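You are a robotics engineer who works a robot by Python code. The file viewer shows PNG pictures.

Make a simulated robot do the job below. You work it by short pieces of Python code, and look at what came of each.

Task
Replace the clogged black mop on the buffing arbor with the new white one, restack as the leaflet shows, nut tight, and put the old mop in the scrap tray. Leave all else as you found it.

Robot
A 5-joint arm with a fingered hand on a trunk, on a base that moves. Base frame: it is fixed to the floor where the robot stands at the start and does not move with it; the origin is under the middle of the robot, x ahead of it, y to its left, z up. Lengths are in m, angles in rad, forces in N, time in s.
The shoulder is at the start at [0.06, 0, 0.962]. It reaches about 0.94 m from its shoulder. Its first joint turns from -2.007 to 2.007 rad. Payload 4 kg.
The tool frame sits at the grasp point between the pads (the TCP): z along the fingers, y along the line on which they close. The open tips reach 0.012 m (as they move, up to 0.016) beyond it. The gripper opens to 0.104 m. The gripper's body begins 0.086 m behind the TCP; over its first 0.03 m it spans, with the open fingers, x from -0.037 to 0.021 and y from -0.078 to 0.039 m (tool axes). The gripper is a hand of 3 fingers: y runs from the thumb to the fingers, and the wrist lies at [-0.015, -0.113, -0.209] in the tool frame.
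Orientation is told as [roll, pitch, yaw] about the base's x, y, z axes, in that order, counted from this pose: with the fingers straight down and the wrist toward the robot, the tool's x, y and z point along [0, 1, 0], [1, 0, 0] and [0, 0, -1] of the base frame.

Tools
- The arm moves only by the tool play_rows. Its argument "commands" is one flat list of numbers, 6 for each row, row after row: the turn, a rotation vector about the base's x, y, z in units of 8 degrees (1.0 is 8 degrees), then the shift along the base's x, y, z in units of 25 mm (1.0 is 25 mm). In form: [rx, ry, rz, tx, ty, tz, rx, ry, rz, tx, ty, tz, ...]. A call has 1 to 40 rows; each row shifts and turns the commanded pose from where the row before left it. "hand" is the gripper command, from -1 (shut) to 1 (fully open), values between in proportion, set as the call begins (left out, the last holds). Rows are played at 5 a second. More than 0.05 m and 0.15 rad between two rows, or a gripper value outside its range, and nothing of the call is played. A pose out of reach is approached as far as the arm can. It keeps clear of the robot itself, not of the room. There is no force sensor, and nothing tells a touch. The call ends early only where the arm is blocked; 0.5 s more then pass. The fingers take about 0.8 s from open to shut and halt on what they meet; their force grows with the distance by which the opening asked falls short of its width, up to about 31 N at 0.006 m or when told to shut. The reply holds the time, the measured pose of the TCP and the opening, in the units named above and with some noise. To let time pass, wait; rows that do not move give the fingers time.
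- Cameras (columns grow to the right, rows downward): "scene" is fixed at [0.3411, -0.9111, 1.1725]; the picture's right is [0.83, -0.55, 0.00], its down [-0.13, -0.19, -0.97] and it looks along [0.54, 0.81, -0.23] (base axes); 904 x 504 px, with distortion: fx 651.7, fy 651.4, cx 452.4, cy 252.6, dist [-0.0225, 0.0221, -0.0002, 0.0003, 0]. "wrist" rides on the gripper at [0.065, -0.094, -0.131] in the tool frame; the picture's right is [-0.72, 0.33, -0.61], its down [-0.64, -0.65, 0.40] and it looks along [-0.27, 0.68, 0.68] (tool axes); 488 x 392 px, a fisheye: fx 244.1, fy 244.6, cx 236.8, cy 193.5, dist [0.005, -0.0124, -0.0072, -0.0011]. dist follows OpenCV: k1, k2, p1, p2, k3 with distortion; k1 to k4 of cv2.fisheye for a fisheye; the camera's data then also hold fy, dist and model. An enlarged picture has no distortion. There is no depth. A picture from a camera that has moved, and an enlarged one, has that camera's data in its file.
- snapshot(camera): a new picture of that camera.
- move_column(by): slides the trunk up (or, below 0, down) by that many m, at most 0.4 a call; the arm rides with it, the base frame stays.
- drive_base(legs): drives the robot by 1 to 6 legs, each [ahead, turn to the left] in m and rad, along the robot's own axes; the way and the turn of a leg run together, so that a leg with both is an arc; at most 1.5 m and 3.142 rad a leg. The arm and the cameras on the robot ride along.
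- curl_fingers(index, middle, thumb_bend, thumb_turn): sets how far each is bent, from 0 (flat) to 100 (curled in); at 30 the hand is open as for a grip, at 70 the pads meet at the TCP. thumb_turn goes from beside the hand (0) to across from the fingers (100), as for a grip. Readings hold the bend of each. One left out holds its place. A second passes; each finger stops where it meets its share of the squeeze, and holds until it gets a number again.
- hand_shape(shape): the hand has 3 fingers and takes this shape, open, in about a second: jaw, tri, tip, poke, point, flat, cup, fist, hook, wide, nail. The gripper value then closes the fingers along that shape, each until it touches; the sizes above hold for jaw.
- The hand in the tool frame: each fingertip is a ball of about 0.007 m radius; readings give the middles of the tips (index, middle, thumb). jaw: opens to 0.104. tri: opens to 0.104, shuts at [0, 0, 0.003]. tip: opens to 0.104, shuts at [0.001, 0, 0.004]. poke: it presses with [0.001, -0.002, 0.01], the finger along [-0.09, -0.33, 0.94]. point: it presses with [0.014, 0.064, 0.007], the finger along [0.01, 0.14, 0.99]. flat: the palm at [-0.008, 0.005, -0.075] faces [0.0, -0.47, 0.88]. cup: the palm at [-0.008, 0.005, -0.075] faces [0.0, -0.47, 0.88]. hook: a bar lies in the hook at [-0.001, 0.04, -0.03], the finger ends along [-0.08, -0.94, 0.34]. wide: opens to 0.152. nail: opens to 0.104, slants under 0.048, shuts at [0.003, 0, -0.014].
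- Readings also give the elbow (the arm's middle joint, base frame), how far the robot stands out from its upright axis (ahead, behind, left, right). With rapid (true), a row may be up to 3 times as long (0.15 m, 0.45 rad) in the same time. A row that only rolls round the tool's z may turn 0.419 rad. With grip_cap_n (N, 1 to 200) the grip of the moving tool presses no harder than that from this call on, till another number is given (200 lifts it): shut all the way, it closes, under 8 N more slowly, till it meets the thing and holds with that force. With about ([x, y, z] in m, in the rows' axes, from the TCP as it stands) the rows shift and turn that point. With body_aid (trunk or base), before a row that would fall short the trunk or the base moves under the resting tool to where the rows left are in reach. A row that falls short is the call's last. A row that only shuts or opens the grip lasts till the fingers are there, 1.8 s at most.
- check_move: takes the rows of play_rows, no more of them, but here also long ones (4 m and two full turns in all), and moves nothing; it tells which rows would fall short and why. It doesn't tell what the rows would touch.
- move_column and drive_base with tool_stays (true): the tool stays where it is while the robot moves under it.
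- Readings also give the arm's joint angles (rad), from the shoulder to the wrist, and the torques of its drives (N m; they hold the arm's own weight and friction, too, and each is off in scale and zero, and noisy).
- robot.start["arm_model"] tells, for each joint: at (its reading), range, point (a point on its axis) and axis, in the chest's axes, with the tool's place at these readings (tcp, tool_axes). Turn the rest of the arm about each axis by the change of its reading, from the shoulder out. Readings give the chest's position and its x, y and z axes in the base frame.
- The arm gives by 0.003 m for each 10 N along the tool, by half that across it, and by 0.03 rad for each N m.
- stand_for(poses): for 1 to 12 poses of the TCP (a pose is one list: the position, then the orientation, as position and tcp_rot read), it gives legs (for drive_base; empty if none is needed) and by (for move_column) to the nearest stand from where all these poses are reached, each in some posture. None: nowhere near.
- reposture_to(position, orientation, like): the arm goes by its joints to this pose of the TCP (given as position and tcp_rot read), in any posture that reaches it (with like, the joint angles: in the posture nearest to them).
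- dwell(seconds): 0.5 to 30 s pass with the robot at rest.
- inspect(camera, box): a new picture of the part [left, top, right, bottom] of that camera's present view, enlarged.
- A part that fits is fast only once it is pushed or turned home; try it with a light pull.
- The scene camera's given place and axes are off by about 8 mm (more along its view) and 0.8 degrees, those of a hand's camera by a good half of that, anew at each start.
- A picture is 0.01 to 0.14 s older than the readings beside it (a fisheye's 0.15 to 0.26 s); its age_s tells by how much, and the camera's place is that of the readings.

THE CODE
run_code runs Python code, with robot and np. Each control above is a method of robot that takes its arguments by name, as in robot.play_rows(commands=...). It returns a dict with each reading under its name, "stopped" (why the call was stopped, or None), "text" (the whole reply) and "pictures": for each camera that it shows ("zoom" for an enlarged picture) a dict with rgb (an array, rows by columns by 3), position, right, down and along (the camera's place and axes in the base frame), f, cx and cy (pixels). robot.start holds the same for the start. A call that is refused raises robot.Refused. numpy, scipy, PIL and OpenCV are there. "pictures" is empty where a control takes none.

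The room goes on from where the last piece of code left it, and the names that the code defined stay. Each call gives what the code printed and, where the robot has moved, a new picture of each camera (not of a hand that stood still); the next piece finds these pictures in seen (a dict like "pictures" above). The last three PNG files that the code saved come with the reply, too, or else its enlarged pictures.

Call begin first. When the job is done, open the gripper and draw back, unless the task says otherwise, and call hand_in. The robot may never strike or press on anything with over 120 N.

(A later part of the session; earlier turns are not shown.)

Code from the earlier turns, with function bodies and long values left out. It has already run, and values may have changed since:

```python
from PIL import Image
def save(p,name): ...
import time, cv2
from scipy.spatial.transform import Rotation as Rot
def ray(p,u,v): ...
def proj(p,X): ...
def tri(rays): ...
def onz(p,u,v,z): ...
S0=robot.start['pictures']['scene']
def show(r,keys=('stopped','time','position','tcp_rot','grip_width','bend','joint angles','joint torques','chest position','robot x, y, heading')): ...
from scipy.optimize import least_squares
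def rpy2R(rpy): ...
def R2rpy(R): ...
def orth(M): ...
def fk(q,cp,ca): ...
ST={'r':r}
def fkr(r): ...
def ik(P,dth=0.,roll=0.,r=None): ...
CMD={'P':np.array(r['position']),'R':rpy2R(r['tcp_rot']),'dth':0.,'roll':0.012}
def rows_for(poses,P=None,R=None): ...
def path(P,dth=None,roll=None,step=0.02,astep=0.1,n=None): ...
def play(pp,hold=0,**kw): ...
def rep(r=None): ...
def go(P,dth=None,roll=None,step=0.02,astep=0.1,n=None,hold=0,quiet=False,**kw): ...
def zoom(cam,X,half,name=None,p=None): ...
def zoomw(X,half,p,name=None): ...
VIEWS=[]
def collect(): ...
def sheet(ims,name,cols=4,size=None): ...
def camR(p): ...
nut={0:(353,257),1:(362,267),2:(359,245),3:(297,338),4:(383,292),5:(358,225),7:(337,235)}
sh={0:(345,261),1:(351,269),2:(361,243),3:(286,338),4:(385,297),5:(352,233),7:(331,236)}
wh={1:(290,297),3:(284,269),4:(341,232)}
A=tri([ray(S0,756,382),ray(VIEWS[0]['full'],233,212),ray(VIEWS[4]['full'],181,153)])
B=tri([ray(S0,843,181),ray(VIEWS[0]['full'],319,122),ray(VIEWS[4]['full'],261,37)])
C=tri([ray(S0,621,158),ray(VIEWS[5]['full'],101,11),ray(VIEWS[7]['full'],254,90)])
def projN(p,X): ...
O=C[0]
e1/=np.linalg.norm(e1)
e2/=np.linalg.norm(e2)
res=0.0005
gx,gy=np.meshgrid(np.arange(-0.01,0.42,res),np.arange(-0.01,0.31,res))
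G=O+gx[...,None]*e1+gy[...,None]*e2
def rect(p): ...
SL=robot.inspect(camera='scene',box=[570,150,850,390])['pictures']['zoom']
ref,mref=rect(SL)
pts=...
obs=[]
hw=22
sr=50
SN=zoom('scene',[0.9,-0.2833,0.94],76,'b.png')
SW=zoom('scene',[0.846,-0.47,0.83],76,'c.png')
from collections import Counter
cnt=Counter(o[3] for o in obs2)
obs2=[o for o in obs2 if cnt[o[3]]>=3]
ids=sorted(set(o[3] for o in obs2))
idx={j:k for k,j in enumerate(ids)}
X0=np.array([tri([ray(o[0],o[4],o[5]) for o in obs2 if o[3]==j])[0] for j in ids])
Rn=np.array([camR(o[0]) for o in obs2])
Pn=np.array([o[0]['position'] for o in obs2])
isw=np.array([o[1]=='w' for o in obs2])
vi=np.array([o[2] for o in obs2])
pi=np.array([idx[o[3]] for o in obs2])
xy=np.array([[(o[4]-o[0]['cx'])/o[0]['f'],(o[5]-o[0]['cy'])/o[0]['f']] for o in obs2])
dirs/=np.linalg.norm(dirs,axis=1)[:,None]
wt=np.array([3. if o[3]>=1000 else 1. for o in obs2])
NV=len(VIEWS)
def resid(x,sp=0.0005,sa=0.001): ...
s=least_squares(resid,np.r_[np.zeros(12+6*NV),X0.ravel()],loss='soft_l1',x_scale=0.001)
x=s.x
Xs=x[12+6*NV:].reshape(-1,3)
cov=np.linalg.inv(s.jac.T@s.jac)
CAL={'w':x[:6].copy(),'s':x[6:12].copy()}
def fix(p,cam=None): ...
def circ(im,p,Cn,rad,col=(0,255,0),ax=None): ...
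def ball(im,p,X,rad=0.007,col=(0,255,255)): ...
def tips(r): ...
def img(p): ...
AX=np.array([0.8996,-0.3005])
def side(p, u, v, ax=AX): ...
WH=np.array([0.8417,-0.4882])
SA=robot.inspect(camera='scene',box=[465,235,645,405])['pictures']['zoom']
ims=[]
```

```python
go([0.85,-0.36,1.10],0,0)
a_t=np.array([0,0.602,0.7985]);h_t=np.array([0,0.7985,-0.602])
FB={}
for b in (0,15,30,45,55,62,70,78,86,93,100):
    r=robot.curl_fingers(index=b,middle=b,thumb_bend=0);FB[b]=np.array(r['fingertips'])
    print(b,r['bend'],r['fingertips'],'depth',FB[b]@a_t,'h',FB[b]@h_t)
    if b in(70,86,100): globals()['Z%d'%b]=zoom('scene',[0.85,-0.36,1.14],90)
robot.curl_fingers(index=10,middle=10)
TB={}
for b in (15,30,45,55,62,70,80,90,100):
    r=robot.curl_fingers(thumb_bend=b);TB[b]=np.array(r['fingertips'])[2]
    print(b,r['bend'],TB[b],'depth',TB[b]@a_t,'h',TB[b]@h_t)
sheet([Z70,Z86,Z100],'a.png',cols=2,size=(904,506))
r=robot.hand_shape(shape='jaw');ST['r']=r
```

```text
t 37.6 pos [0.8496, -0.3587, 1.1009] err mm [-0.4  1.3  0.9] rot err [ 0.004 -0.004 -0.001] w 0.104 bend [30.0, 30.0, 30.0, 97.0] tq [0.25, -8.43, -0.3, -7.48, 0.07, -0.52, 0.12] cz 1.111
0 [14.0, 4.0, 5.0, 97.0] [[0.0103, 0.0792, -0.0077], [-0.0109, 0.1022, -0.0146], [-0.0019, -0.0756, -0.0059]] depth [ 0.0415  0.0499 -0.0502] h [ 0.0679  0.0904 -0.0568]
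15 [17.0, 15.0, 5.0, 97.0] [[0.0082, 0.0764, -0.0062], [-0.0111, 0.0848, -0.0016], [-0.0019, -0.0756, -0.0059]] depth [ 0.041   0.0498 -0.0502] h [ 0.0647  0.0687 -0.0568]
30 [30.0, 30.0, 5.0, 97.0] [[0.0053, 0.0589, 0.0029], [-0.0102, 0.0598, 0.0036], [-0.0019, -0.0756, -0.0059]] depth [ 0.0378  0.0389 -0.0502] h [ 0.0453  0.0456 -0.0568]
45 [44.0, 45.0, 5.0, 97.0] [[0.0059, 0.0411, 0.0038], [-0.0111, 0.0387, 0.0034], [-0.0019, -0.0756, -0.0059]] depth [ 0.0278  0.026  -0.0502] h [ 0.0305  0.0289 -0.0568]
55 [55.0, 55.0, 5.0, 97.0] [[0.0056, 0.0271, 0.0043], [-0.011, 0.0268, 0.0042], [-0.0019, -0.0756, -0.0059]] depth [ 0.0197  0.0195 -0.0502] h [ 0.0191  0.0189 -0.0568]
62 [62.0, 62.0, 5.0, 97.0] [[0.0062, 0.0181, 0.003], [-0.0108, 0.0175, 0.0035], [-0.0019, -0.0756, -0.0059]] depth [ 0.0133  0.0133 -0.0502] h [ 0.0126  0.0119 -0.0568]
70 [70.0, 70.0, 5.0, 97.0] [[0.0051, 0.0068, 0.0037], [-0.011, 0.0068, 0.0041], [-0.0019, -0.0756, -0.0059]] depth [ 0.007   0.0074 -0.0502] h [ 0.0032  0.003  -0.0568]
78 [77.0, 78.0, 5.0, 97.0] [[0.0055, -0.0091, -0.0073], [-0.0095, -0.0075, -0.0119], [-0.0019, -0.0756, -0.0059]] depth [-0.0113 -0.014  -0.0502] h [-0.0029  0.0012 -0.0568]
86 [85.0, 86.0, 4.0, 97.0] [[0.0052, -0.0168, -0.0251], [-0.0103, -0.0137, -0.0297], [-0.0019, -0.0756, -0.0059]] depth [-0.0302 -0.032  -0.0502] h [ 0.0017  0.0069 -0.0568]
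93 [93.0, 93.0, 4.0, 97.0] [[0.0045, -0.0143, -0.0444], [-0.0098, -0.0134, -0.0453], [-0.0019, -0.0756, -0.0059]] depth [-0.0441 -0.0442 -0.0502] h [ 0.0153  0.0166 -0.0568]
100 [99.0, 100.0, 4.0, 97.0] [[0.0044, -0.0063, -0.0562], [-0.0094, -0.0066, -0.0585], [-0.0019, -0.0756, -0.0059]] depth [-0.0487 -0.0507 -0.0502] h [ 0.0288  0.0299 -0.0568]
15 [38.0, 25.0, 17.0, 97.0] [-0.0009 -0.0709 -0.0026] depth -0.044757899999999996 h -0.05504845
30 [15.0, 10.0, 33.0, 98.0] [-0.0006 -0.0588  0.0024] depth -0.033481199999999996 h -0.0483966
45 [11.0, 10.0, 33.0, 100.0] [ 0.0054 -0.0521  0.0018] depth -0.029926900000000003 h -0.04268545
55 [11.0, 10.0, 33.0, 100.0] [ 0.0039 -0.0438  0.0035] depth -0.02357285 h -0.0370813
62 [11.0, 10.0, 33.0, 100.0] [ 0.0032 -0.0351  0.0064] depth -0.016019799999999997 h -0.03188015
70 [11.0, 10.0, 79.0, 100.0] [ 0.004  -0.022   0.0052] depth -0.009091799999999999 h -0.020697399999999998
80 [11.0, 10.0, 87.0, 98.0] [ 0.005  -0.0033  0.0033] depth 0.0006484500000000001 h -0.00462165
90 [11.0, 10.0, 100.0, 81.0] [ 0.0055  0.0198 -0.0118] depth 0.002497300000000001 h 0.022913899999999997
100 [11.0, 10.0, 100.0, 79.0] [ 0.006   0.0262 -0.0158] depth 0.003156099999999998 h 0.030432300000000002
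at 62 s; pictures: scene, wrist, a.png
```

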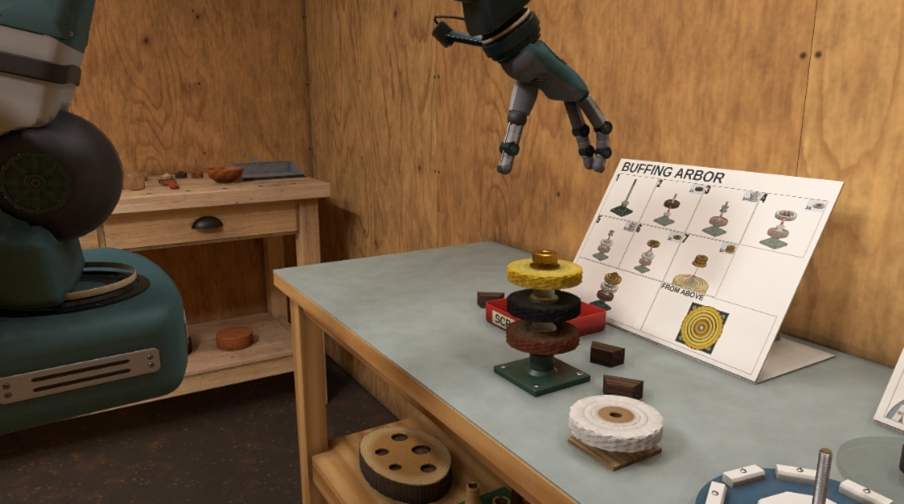

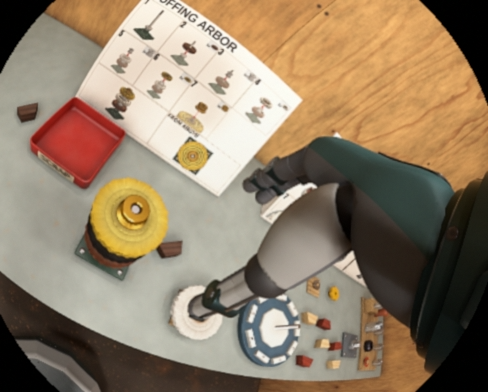

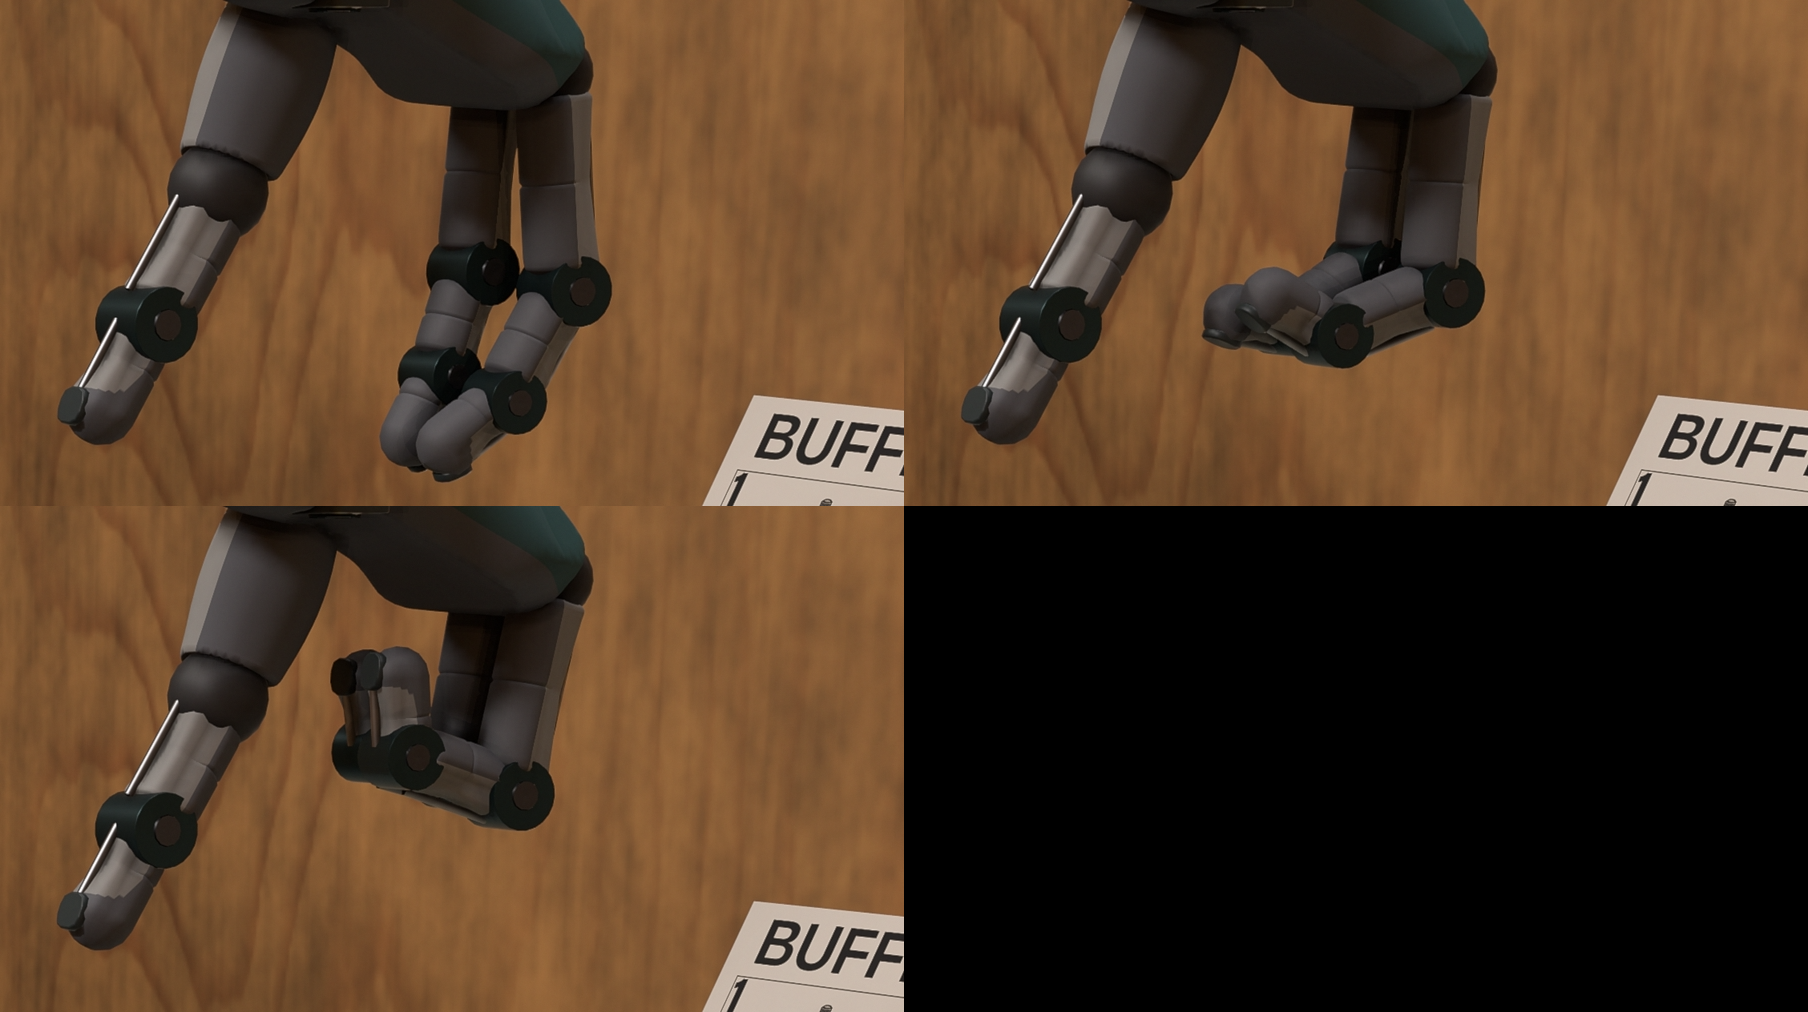

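```python
TH0=np.arctan2(0.602,0.7985)
def dth_for(roll): return TH0-np.arctan2(np.tan(TH0),np.cos(roll))
GN=np.array([-0.002,0.0003,0.0035])
OFF=np.zeros(3)   # correction added to commands so that readings match
def gpose(N,roll=0.,G=GN,dth=None):
    N=np.array(N,float);d=dth_for(roll) if dth is None else dth;P=N.copy()
    for i in range(2):
        q,R,e=ik(P,d,roll);P=N-R@G
    q,R,e=ik(P,d,roll)
    return (P+OFF,R,d,roll)
def hv(w): return float(np.clip(2*w/0.104-1,-1,1))
def gpos(r=None,G=GN):
    r=r or ST['r'];return np.array(r['position'])+rpy2R(r['tcp_rot'])@G
def gto(N,roll=0.,G=GN,**kw):
    P,R,d,ro=gpose(N,roll,G);return go(P,d,ro,**kw)
for ro in (0.5,0.7,0.8):
    P,R,d,_=gpose([*AX,0.97],ro);print(ro,d,R[:,1],np.degrees(np.arctan2(R[1,1],R[0,1])),np.degrees(np.arcsin(R[2,0])))
t0=time.time()
gto([*AX,1.02],hand=hv(0.06))
gto([*AX,0.985],step=0.008);print(gpos())
gto([*AX,0.970],step=0.004);print(gpos())
print(time.time()-t0)
def look(X,hs=76,hw=42,marks=True,names=('a.png','b.png')):
    p=robot.snapshot(camera='wrist')['pictures']['wrist']
    zs=zoom('scene',X,hs,p=fix(S0));zw=zoomw(X,hw,fix(p))
    save(zs,names[0])
    if zw is not None: Image.fromarray(img(zw)).resize((732,732),Image.LANCZOS).save(names[1])
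    ST['zs'],ST['zw'],ST['pw']=zs,zw,p
    return zs,zw
look([*AX,0.97],hw=70);
```

```text
0.5 -0.06374078033923081 [ 0.8794 -0.476   0.0001] -28.424997946907045 18.20486232308512
0.7 -0.13220142581578864 [ 0.7948 -0.6069  0.0001] -37.36352346650911 26.88680833204296
0.8 -0.178812784343501 [ 0.7484 -0.6632  0.0001] -41.54446775164667 31.791118244016634
t 64.3 pos [0.897, -0.299, 1.023] err mm [-2.4 -0.5 -0.5] rot err [-0.    -0.005 -0.   ] w 0.059 bend [47.0, 47.0, 47.0, 100.0] tq [-1.02, -10.74, -0.18, -6.06, 0.04, -0.62, 0.14] cz 1.111
t 65.6 pos [0.898, -0.2976, 0.9884] err mm [-1.4  0.9 -0.1] rot err [-0.    -0.003 -0.   ] w 0.059 bend [47.0, 47.0, 47.0, 100.0] tq [-0.34, -10.31, -0.08, -5.98, 0.07, -0.65, 0.18] cz 1.111
[ 0.8982 -0.2996  0.9849]
t 66.9 pos [0.8993, -0.2989, 0.9733] err mm [-0.1 -0.4 -0.2] rot err [-0.002 -0.003 -0.   ] w 0.059 bend [47.0, 47.0, 47.0, 100.0] tq [0.11, -10.5, 0.19, -6.62, 0.03, -0.7, 0.11] cz 1.111
[ 0.8995 -0.3009  0.9698]
4.661969900131226
at 67 s; pictures: scene, wrist, a.png, b.png
```

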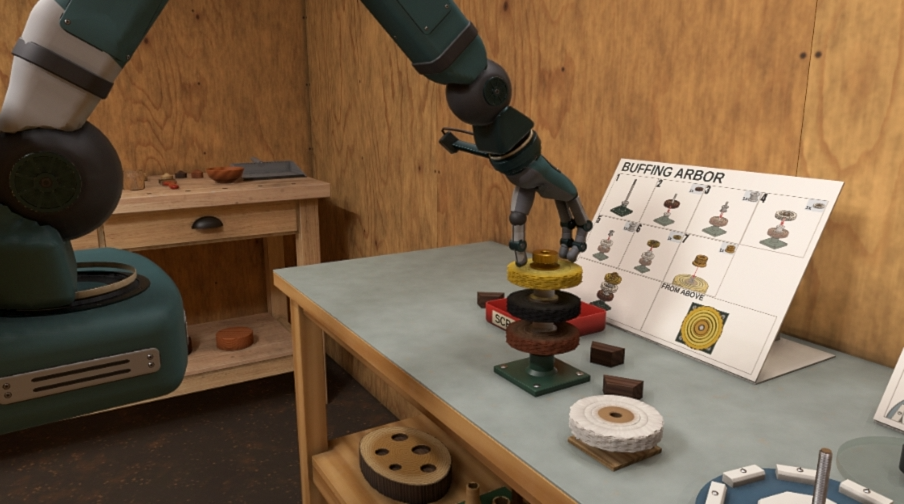

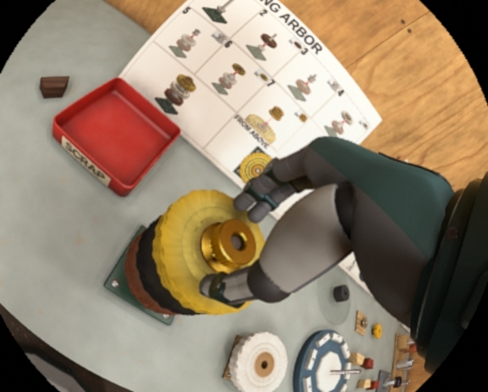

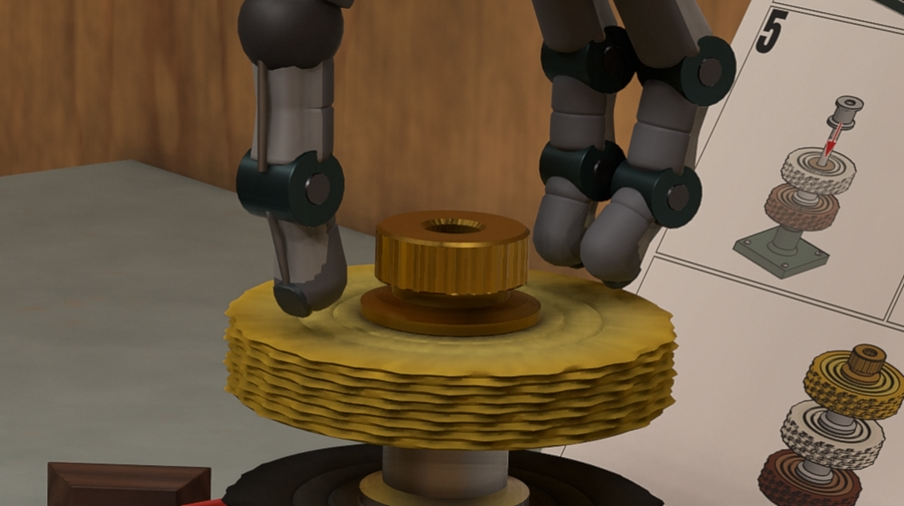

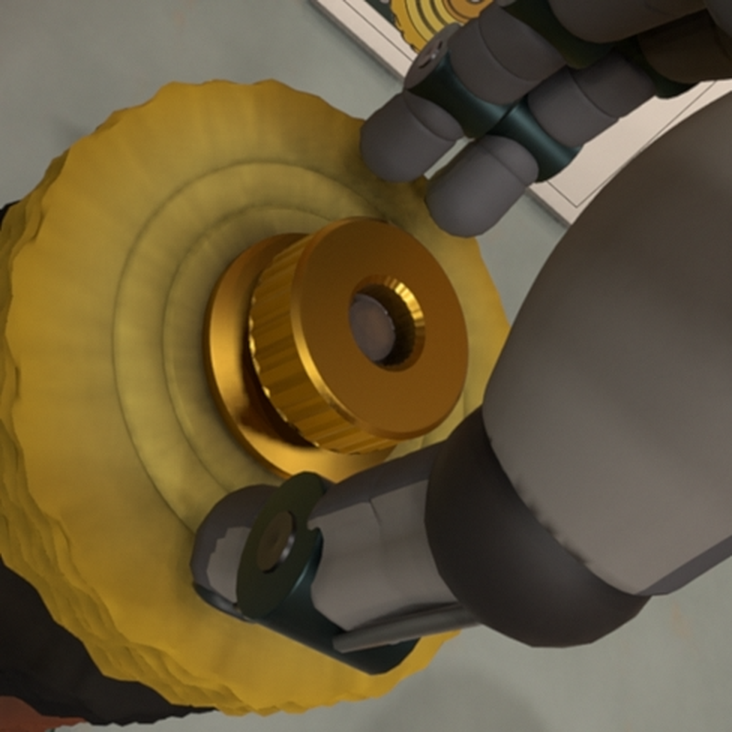

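```python
def stroke_path(N0,N1,r0,r1,n,G=GN):
    N0=np.array(N0,float);N1=np.array(N1,float)
    return [gpose(N0+s*(N1-N0),r0+s*(r1-r0),G) for s in np.arange(1,n+1)/n]
def cur(): return (CMD['P'],CMD['R'],CMD['dth'],CMD['roll'])
def grip(h,cap=None,n=1):
    kw={} if cap is None else {'grip_cap_n':cap}
    r=play([cur()]*n,hand=h,**kw);return r
N=np.array([*AX,0.970])
r=play(stroke_path(N,N,0,0.45,5));rep();print(gpos())
r=grip(-1,n=3);rep();print(gpos(),r['fingertips']);print(tips(r)-N)
look(N,hw=70);
```

```text
t 68.3 pos [0.8982, -0.2994, 0.9759] err mm [-1.5  0.1  2. ] rot err [ 0.002 -0.002 -0.001] w 0.0592 bend [47.0, 47.0, 47.0, 100.0] tq [0.69, -10.08, -0.25, -5.7, 0.03, -0.68, 0.08] cz 1.111
[ 0.8981 -0.3004  0.972 ]
t 70.6 pos [0.9007, -0.2976, 0.9762] err mm [1.  1.9 2.3] rot err [-0.001 -0.006  0.003] w 0.0221 bend [62.0, 61.0, 58.0, 100.0] tq [5.72, -9.83, -0.26, -2.67, -0.02, 0.42, 0.03] cz 1.1109
[ 0.9006 -0.2986  0.9723] [[0.0055, 0.017, 0.003], [-0.0122, 0.0192, 0.0038], [0.001, -0.0211, 0.0017]]
[[ 0.0191  0.001   0.005 ]
 [ 0.0138 -0.0151 -0.0008]
 [-0.0172  0.0134  0.0047]]
at 71 s; pictures: scene, wrist, a.png, b.png
```

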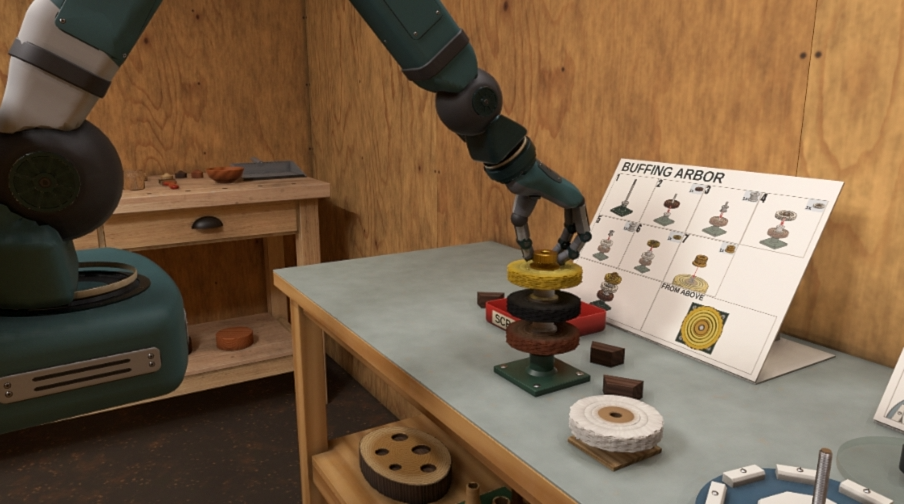

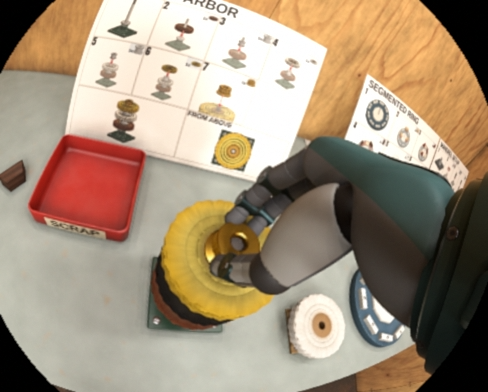

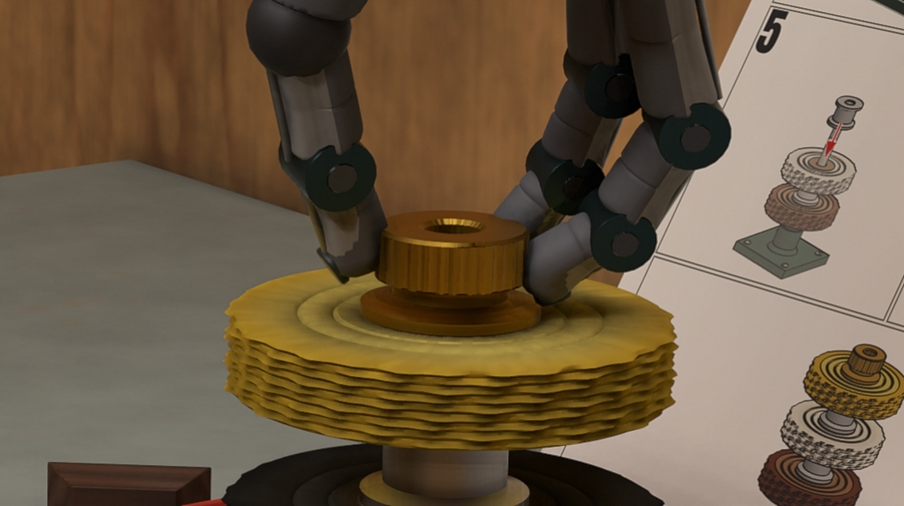

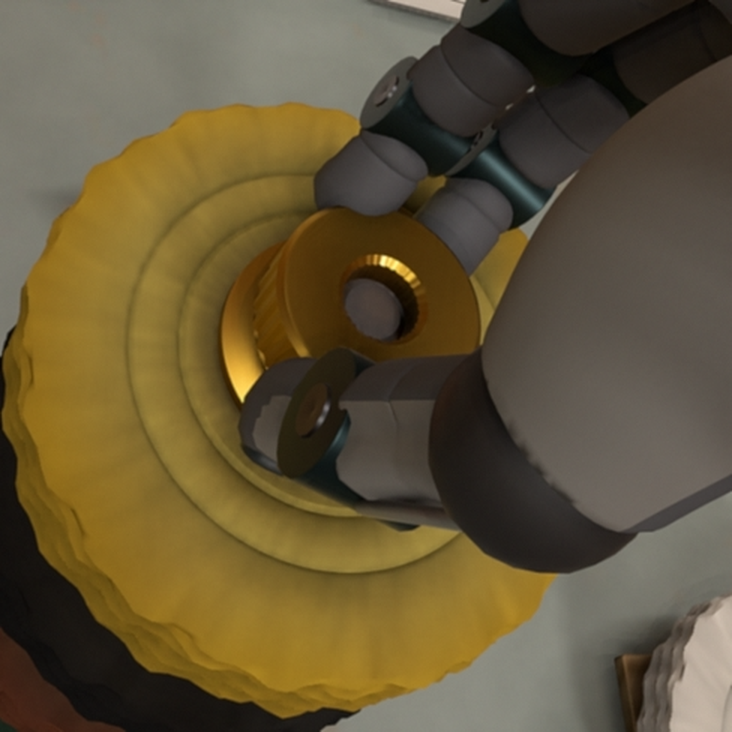

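```python
def zs_nut(z=0.968):
    return zoom('scene',[*AX,z],76,p=fix(S0))
ims=[img(zs_nut())[150:380,300:620]]
rs=[0.45,0.35,0.25,0.1,-0.1,-0.3,-0.45]
for a,b in zip(rs[:-1],rs[1:]):
    r=play(stroke_path(N,N,a,b,3));rep();print(np.round((tips(r)-N)*1000,1).tolist())
    ims.append(img(zs_nut())[150:380,300:620])
    if r['stopped']:break
sheet([cv2.resize(i,None,fx=1.5,fy=1.5,interpolation=cv2.INTER_CUBIC) for i in ims],'c.png',cols=4,size=(480,345))
look(N,hw=70);
```

```text
t 71.6 pos [0.9008, -0.2987, 0.9762] err mm [1.  0.6 2.4] rot err [ 0.002 -0.012 -0.   ] w 0.0218 bend [63.0, 61.0, 58.0, 100.0] tq [3.2, -9.46, 0.44, -4.42, 0.07, 0.15, -0.12] cz 1.1109
[[19.9, 1.9, 4.2], [15.1, -15.5, 0.0], [-16.8, 12.7, 3.5]]
t 72.7 pos [0.9007, -0.2985, 0.9763] err mm [1.  0.5 2.5] rot err [ 0.008 -0.008 -0.006] w 0.0218 bend [62.0, 62.0, 58.0, 100.0] tq [2.96, -9.66, 0.29, -3.29, 0.12, 0.47, -0.22] cz 1.1109
[[19.6, 3.5, 3.9], [15.5, -14.4, 0.4], [-17.8, 11.3, 3.5]]
t 73.6 pos [0.9001, -0.2964, 0.9757] err mm [0.5 2.3 2.1] rot err [ 0.005 -0.008 -0.006] w 0.0213 bend [62.0, 61.0, 58.0, 100.0] tq [4.54, -9.72, -0.15, -3.1, -0.02, 0.28, -0.31] cz 1.1101
[[18.7, 7.7, 2.6], [17.5, -10.3, 1.5], [-19.9, 9.9, 2.8]]
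t 74.6 pos [0.8993, -0.2953, 0.976] err mm [0.  3.  2.6] rot err [ 0.008 -0.005 -0.006] w 0.0214 bend [63.0, 60.0, 58.0, 100.0] tq [6.44, -9.64, -0.17, -5.04, 0.03, -0.36, -0.24] cz 1.1101
[[17.0, 11.4, 2.2], [20.3, -7.4, 2.5], [-21.0, 4.2, 4.3]]
t 75.7 pos [0.8983, -0.293, 0.9746] err mm [-0.5  5.   1.5] rot err [ 0.007 -0.006 -0.005] w 0.0214 bend [65.0, 59.0, 58.0, 100.0] tq [7.94, -11.62, 0.56, -6.83, 0.1, -1.15, -0.25] cz 1.11
[[12.6, 16.0, 0.2], [19.9, 1.4, 1.6], [-22.3, -2.5, 3.6]]
t 76.8 pos [0.8972, -0.2931, 0.9739] err mm [-1.2  4.7  1.1] rot err [ 0.007  0.001 -0.003] w 0.0205 bend [65.0, 60.0, 58.0, 100.0] tq [5.28, -10.35, 0.19, -7.19, 0.14, -1.07, -0.18] cz 1.1101
[[9.6, 15.2, -0.7], [20.0, 3.5, 2.8], [-21.7, -0.6, 2.6]]
at 77 s; pictures: scene, wrist, c.png, a.png, b.png
```

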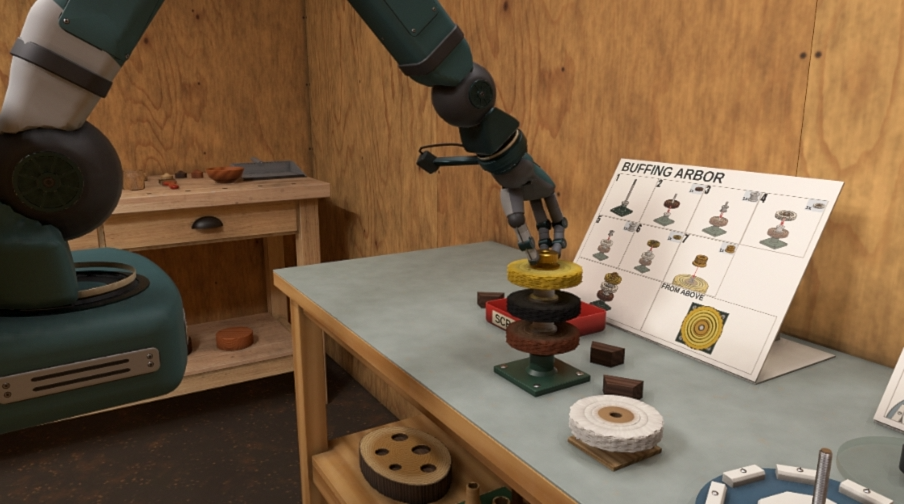

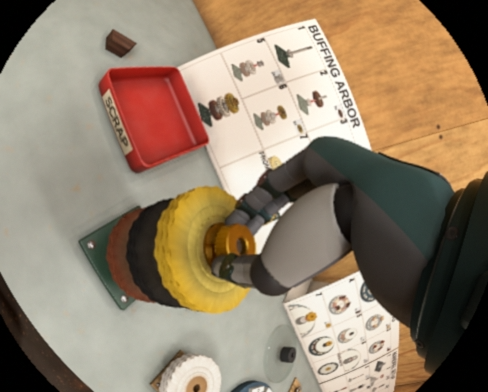

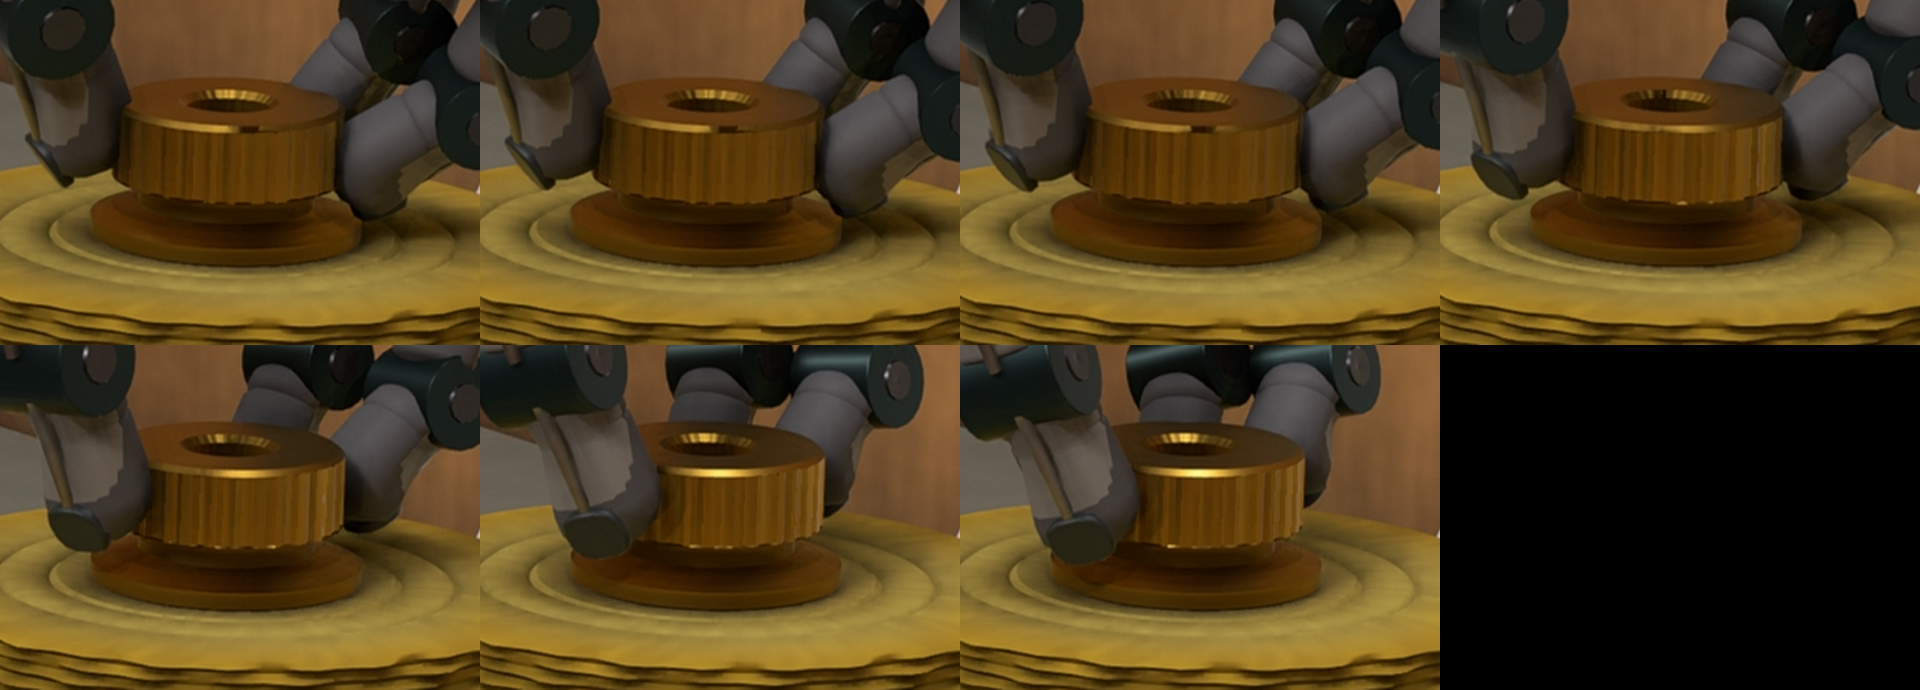

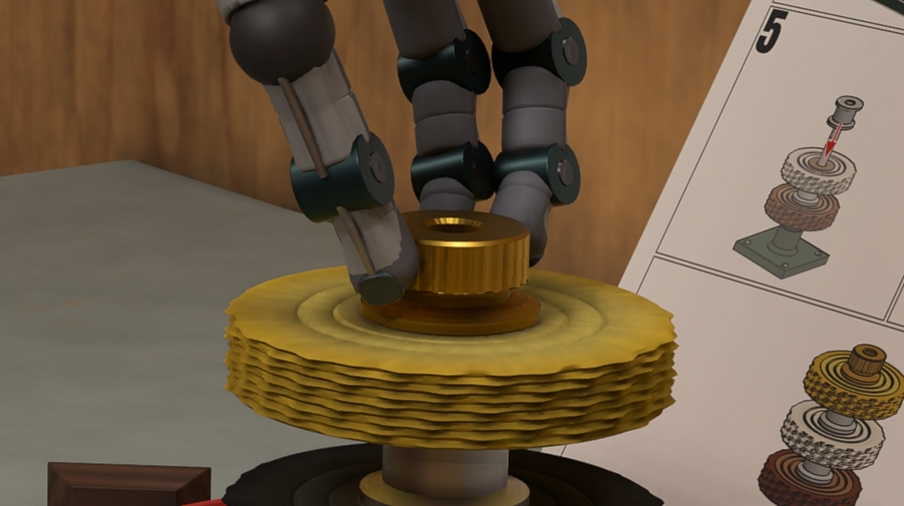

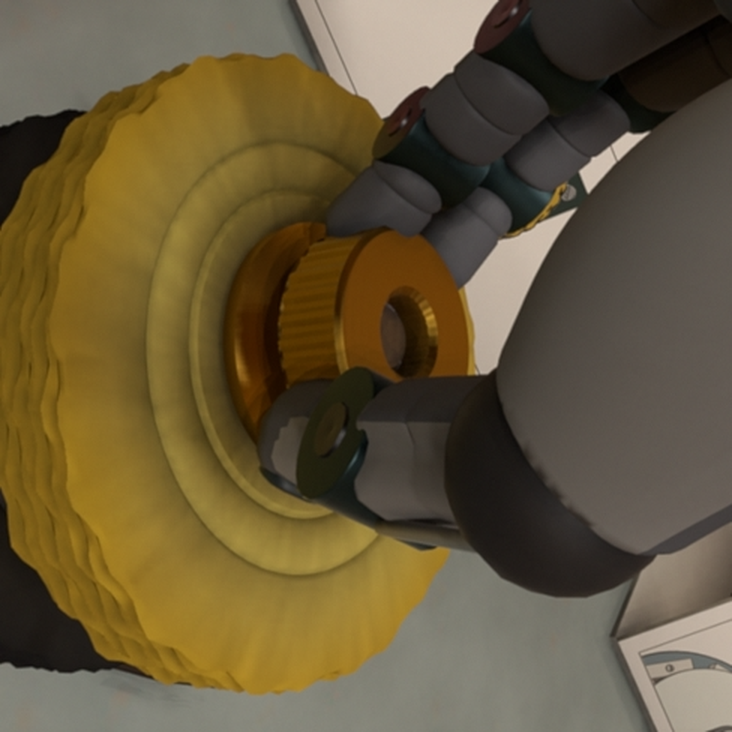

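```python
SNref=cv2.cvtColor(img(SN),cv2.COLOR_RGB2GRAY).astype('f4')
def nut_rise(show=None):
    z=zoom('scene',[0.9,-0.2833,0.94],76)
    assert abs(z['cx']-SN['cx'])<0.01 and abs(z['cy']-SN['cy'])<0.01
    g=cv2.cvtColor(img(z),cv2.COLOR_RGB2GRAY).astype('f4')
    if show: save(z,show)
    g=np.pad(g,((60,0),(0,0)),mode='edge')
    T=SNref[76:112,432:500]
    c=cv2.matchTemplate(g[0:190,422:510],T,cv2.TM_CCOEFF_NORMED);_,mx,_,(a,b)=cv2.minMaxLoc(c)
    d=0
    if 0<b<c.shape[0]-1: d=0.5*(c[b-1,a]-c[b+1,a])/(c[b-1,a]-2*c[b,a]+c[b+1,a])
    dv=b+d-60-76
    return round(float(side(SN,465,86+dv)[1]-side(SN,465,86)[1])*1000,2),a-10,round(mx,2)
WO=hv(0.052)
def stroke(z,r0,r1,cap=31,n=10,dz=0.,verbose=True,dxy=(0,0)):
    N0=np.array([AX[0]+dxy[0],AX[1]+dxy[1],z]);N1=N0+[0,0,dz]
    grip(WO,n=1)
    r=play(stroke_path(gposc(),N0,CMD['roll'],r0,max(2,int(abs(CMD['roll']-r0)/0.13)+1)))
    if r['stopped']: return r
    g0=gpos()-N0
    r=grip(-1,cap=cap,n=1);w0=r['grip_width'];g1=gpos()-N0
    pp=stroke_path(N0,N1,r0,r1,n)
    r=play(pp[:n//2]);tq=r['joint torques']
    if r['stopped']: return r
    r=play(pp[n//2:])
    if verbose: print('pre',np.round(g0*1000,1),'shut',np.round(g1*1000,1),'end',np.round((gpos()-N1)*1000,1),'w',w0,r['grip_width'],'tq',tq[0],tq[6],'|',r['joint torques'][0],r['joint torques'][6])
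    return r
def gposc(G=GN): return CMD['P']-OFF+CMD['R']@G
grip(WO);print(nut_rise())
for k in range(3):
    r=stroke(0.9685,0.5,-0.5,cap=31)
    grip(WO);print(nut_rise('a.png'))
```

```text
(0.14, 2, 0.93)
pre [ 1.1 -0.5  1.8] shut [1.1 0.6 1.9] end [-1.1  1.2  4.3] w 0.0216 0.0194 tq -0.19 -0.01 | 0.62 -0.05
(0.32, 3, 0.93)
pre [ 0.7 -0.4  1.3] shut [ 0.5 -0.6  1.2] end [3.  5.2 3.7] w 0.027 0.0139 tq 4.67 -0.09 | 15.22 -0.52
(0.48, 1, 0.96)
pre [-0.3  0.4  1.6] shut [-0.3  0.1  1.7] end [-0.4  3.1  2.5] w 0.0252 0.0227 tq -0.34 0.11 | 1.98 -0.04
(0.66, 1, 0.96)
at 103 s; pictures: scene, wrist, a.png
```

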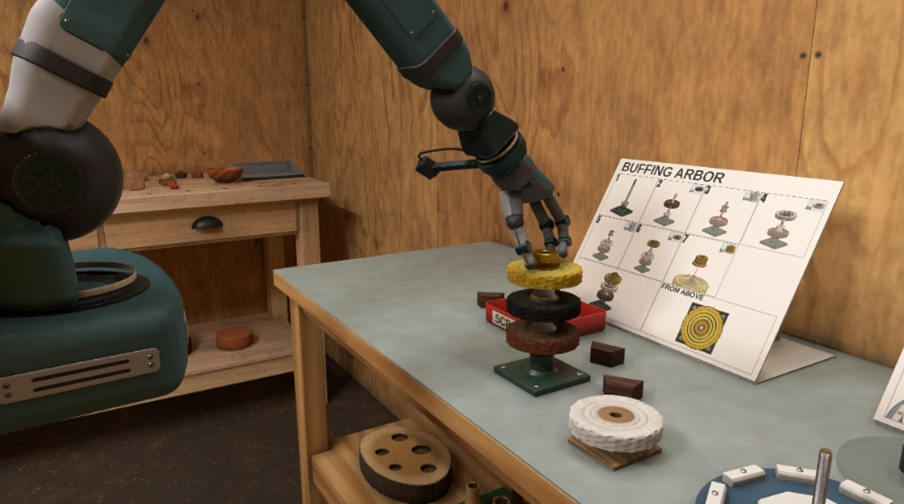

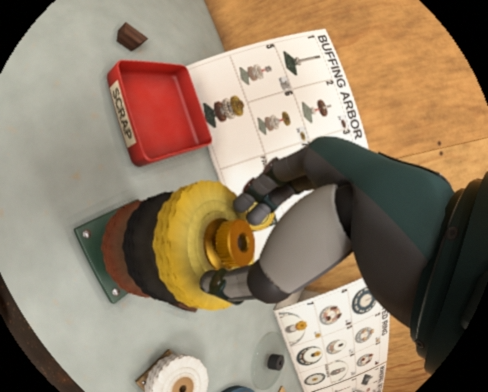

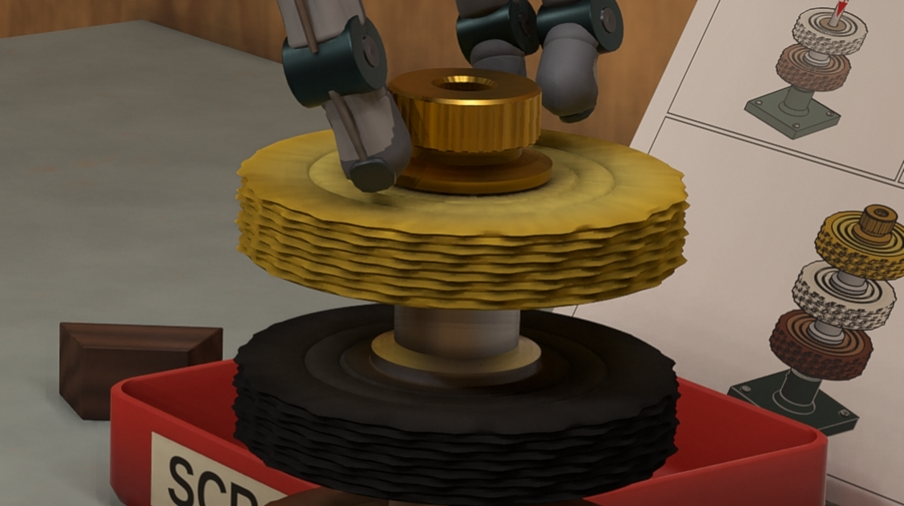

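```python
def stroke2(z,r0,r1,cap=10,n=10,dz=0.,verbose=True,G=GN,dxy=(0,0),opened=False):
    N0=np.array([AX[0]+dxy[0],AX[1]+dxy[1],z]);N1=N0+[0,0,dz]
    pp=stroke_path(gposc(G),N0,CMD['roll'],r0,max(2,int(abs(CMD['roll']-r0)/0.13)+1),G)
    r=play(([] if opened else [cur()]*2)+pp,hand=WO)
    if r['stopped']: return r
    g0=gpos(G=G)-N0
    r=grip(-1,cap=cap,n=1);w0=r['grip_width']
    if r['stopped']: return r
    r=play(stroke_path(N0,N1,r0,r1,n,G))
    if verbose: print('pre',np.round(g0*1000,1),'end',np.round((gpos(G=G)-N1)*1000,1),'w',w0,r['grip_width'],'tq',r['joint torques'][0],r['joint torques'][1],r['joint torques'][6],'t',r['time'],end=' ')
    return r
t0=time.time();rise=0.66
for k in range(6):
    r=stroke2(0.9685+rise/1000,0.6,-0.6,cap=10,opened=True)
    if r['stopped']:break
    if k==5: save(zs_nut(),'b.png')
    grip(WO);m=nut_rise('a.png');rise=m[0];print(m)
print(time.time()-t0)
```

```text
pre [-0.4  0.4  1.7] end [-2.4  0.2  2.4] w 0.0293 0.0279 tq -0.9 -9.53 0.07 t 109.2 (0.92, -1, 0.96)
pre [-1.  -0.2  0.2] end [-0.6  0.8  1.9] w 0.03 0.0296 tq -0.31 -10.59 0.05 t 117.1 (1.16, -1, 0.95)
pre [0.1 0.5 0.7] end [-1.1  0.4  2.4] w 0.0287 0.0278 tq 1.44 -8.98 -0.01 t 124.6 (1.41, 1, 0.96)
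pre [-0.2  1.5  1.9] end [-2.1  0.9  2.8] w 0.0287 0.0252 tq 1.7 -9.44 0.0 t 132.6 (1.67, -1, 0.95)
pre [-0.   0.8  0.7] end [-0.8  0.7  0.4] w 0.0264 0.0258 tq 1.99 -10.34 -0.07 t 140.4 (1.93, 2, 0.93)
pre [-0.   0.   0.9] end [-0.5  0.7  0.9] w 0.0291 0.0276 tq 1.4 -9.35 0.02 t 148.1 (2.19, 0, 0.95)
131.60604071617126
at 149 s; pictures: scene, wrist, b.png, a.png
```

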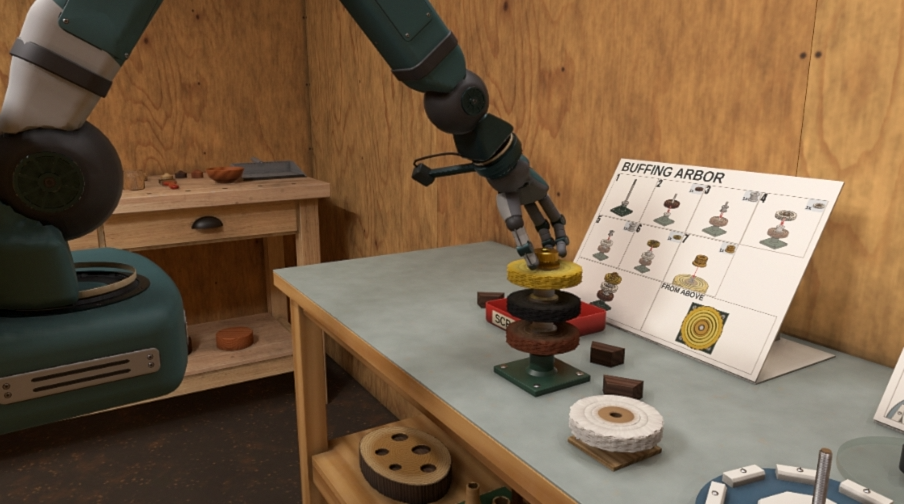

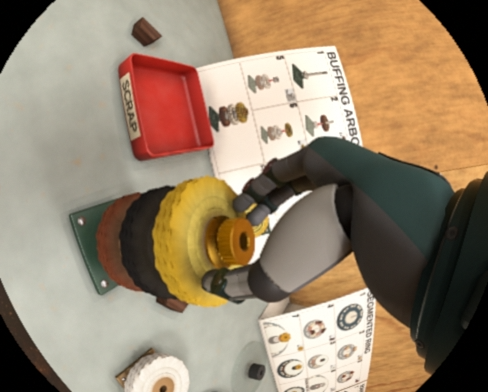

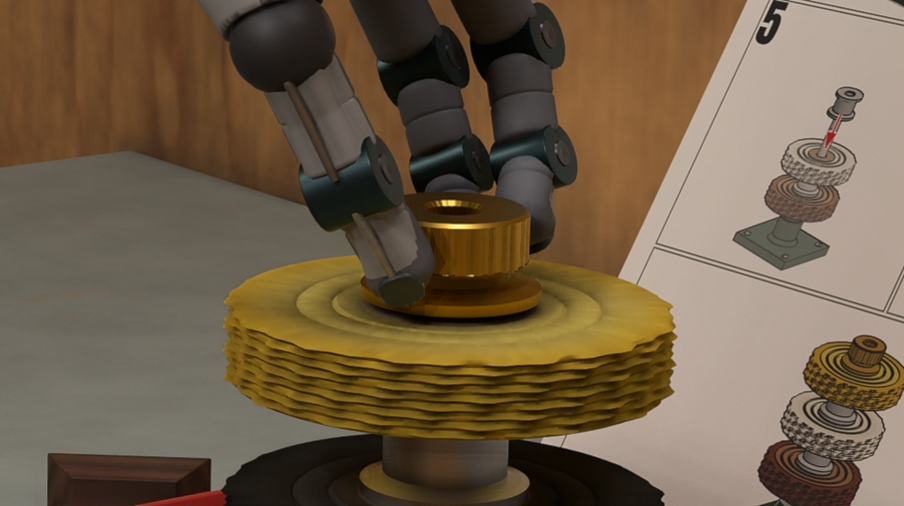

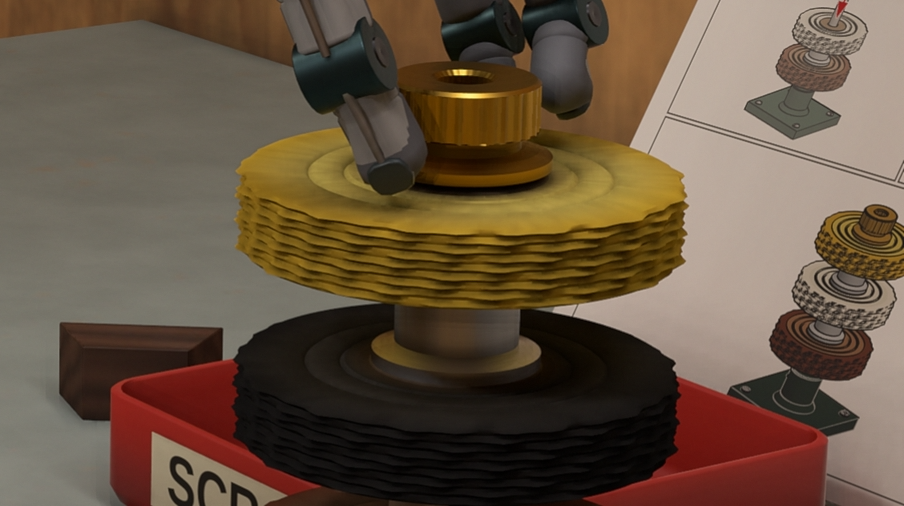

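```python
def unscrew(k,r0=0.6,r1=-0.6,per=0.255,tol=0.13,cap=10):
    global rise
    for i in range(k):
        r=stroke2(0.9685+rise/1000,r0,r1,cap=cap,dz=per/1000)
        if r['stopped']:return False
        m=nut_rise('a.png');print(m)
        ok=abs(m[0]-rise-per)<tol and abs(m[1])<=4 and m[2]>0.85
        rise=m[0]
        if not ok: print('CHECK');return False
    return True
t0=time.time();unscrew(12);print(time.time()-t0)
```

```text
pre [-0.7 -1.4  1.2] end [-1.4  0.2  2.9] w 0.0278 0.0266 tq 2.34 -8.5 0.01 t 156.0 (2.46, -1, 0.96)
pre [-2.   0.5  2. ] end [-2.  -0.1  1.4] w 0.0305 0.028 tq 0.27 -10.04 0.0 t 163.8 (2.69, 2, 0.96)
pre [ 1.1 -0.3  1.6] end [-1.7  1.   2.2] w 0.0274 0.0267 tq 0.52 -10.02 0.07 t 171.4 (2.94, 2, 0.97)
pre [-1.4  1.6 -0.1] end [-1.6  0.   3. ] w 0.0295 0.0282 tq 1.49 -9.27 0.01 t 179.1 (3.22, -1, 0.96)
pre [ 0.5  1.1 -0.1] end [0.6 0.7 2.5] w 0.0287 0.0269 tq 1.78 -9.14 -0.03 t 187.0 (3.45, -1, 0.96)
pre [-0.7 -1.3  2. ] end [0.  1.3 1.8] w 0.0282 0.0263 tq 1.8 -9.64 0.04 t 194.7 (3.71, 2, 0.96)
pre [-1.  -1.4  1.4] end [0.3 0.3 1.9] w 0.026 0.027 tq 2.12 -10.31 -0.11 t 202.3 (3.96, 0, 0.95)
pre [-1.3  0.4  2.2] end [-0.2 -0.6  2. ] w 0.0295 0.0288 tq 1.53 -10.27 0.03 t 209.9 (4.24, 2, 0.94)
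pre [-0.9 -0.7  2.9] end [0.1 0.7 2.7] w 0.0268 0.0266 tq 1.29 -10.15 0.01 t 217.3 (4.5, 0, 0.95)
pre [ 0.5 -0.8  4.5] end [0.1 0.3 2.8] w 0.0265 0.0264 tq 2.01 -8.06 -0.1 t 224.9 (4.76, 2, 0.95)
pre [-1.2 -0.6  1.3] end [-0.3  0.1  2.4] w 0.0298 0.0284 tq 0.23 -10.17 0.08 t 232.5 (5.01, 2, 0.97)
pre [-1.1  0.1  0.5] end [-0.1  0.3  3. ] w 0.0272 0.0283 tq -0.61 -9.82 0.05 t 240.1 (5.29, -1, 0.95)
168.5127878189087
at 240 s; pictures: scene, wrist, a.png
```

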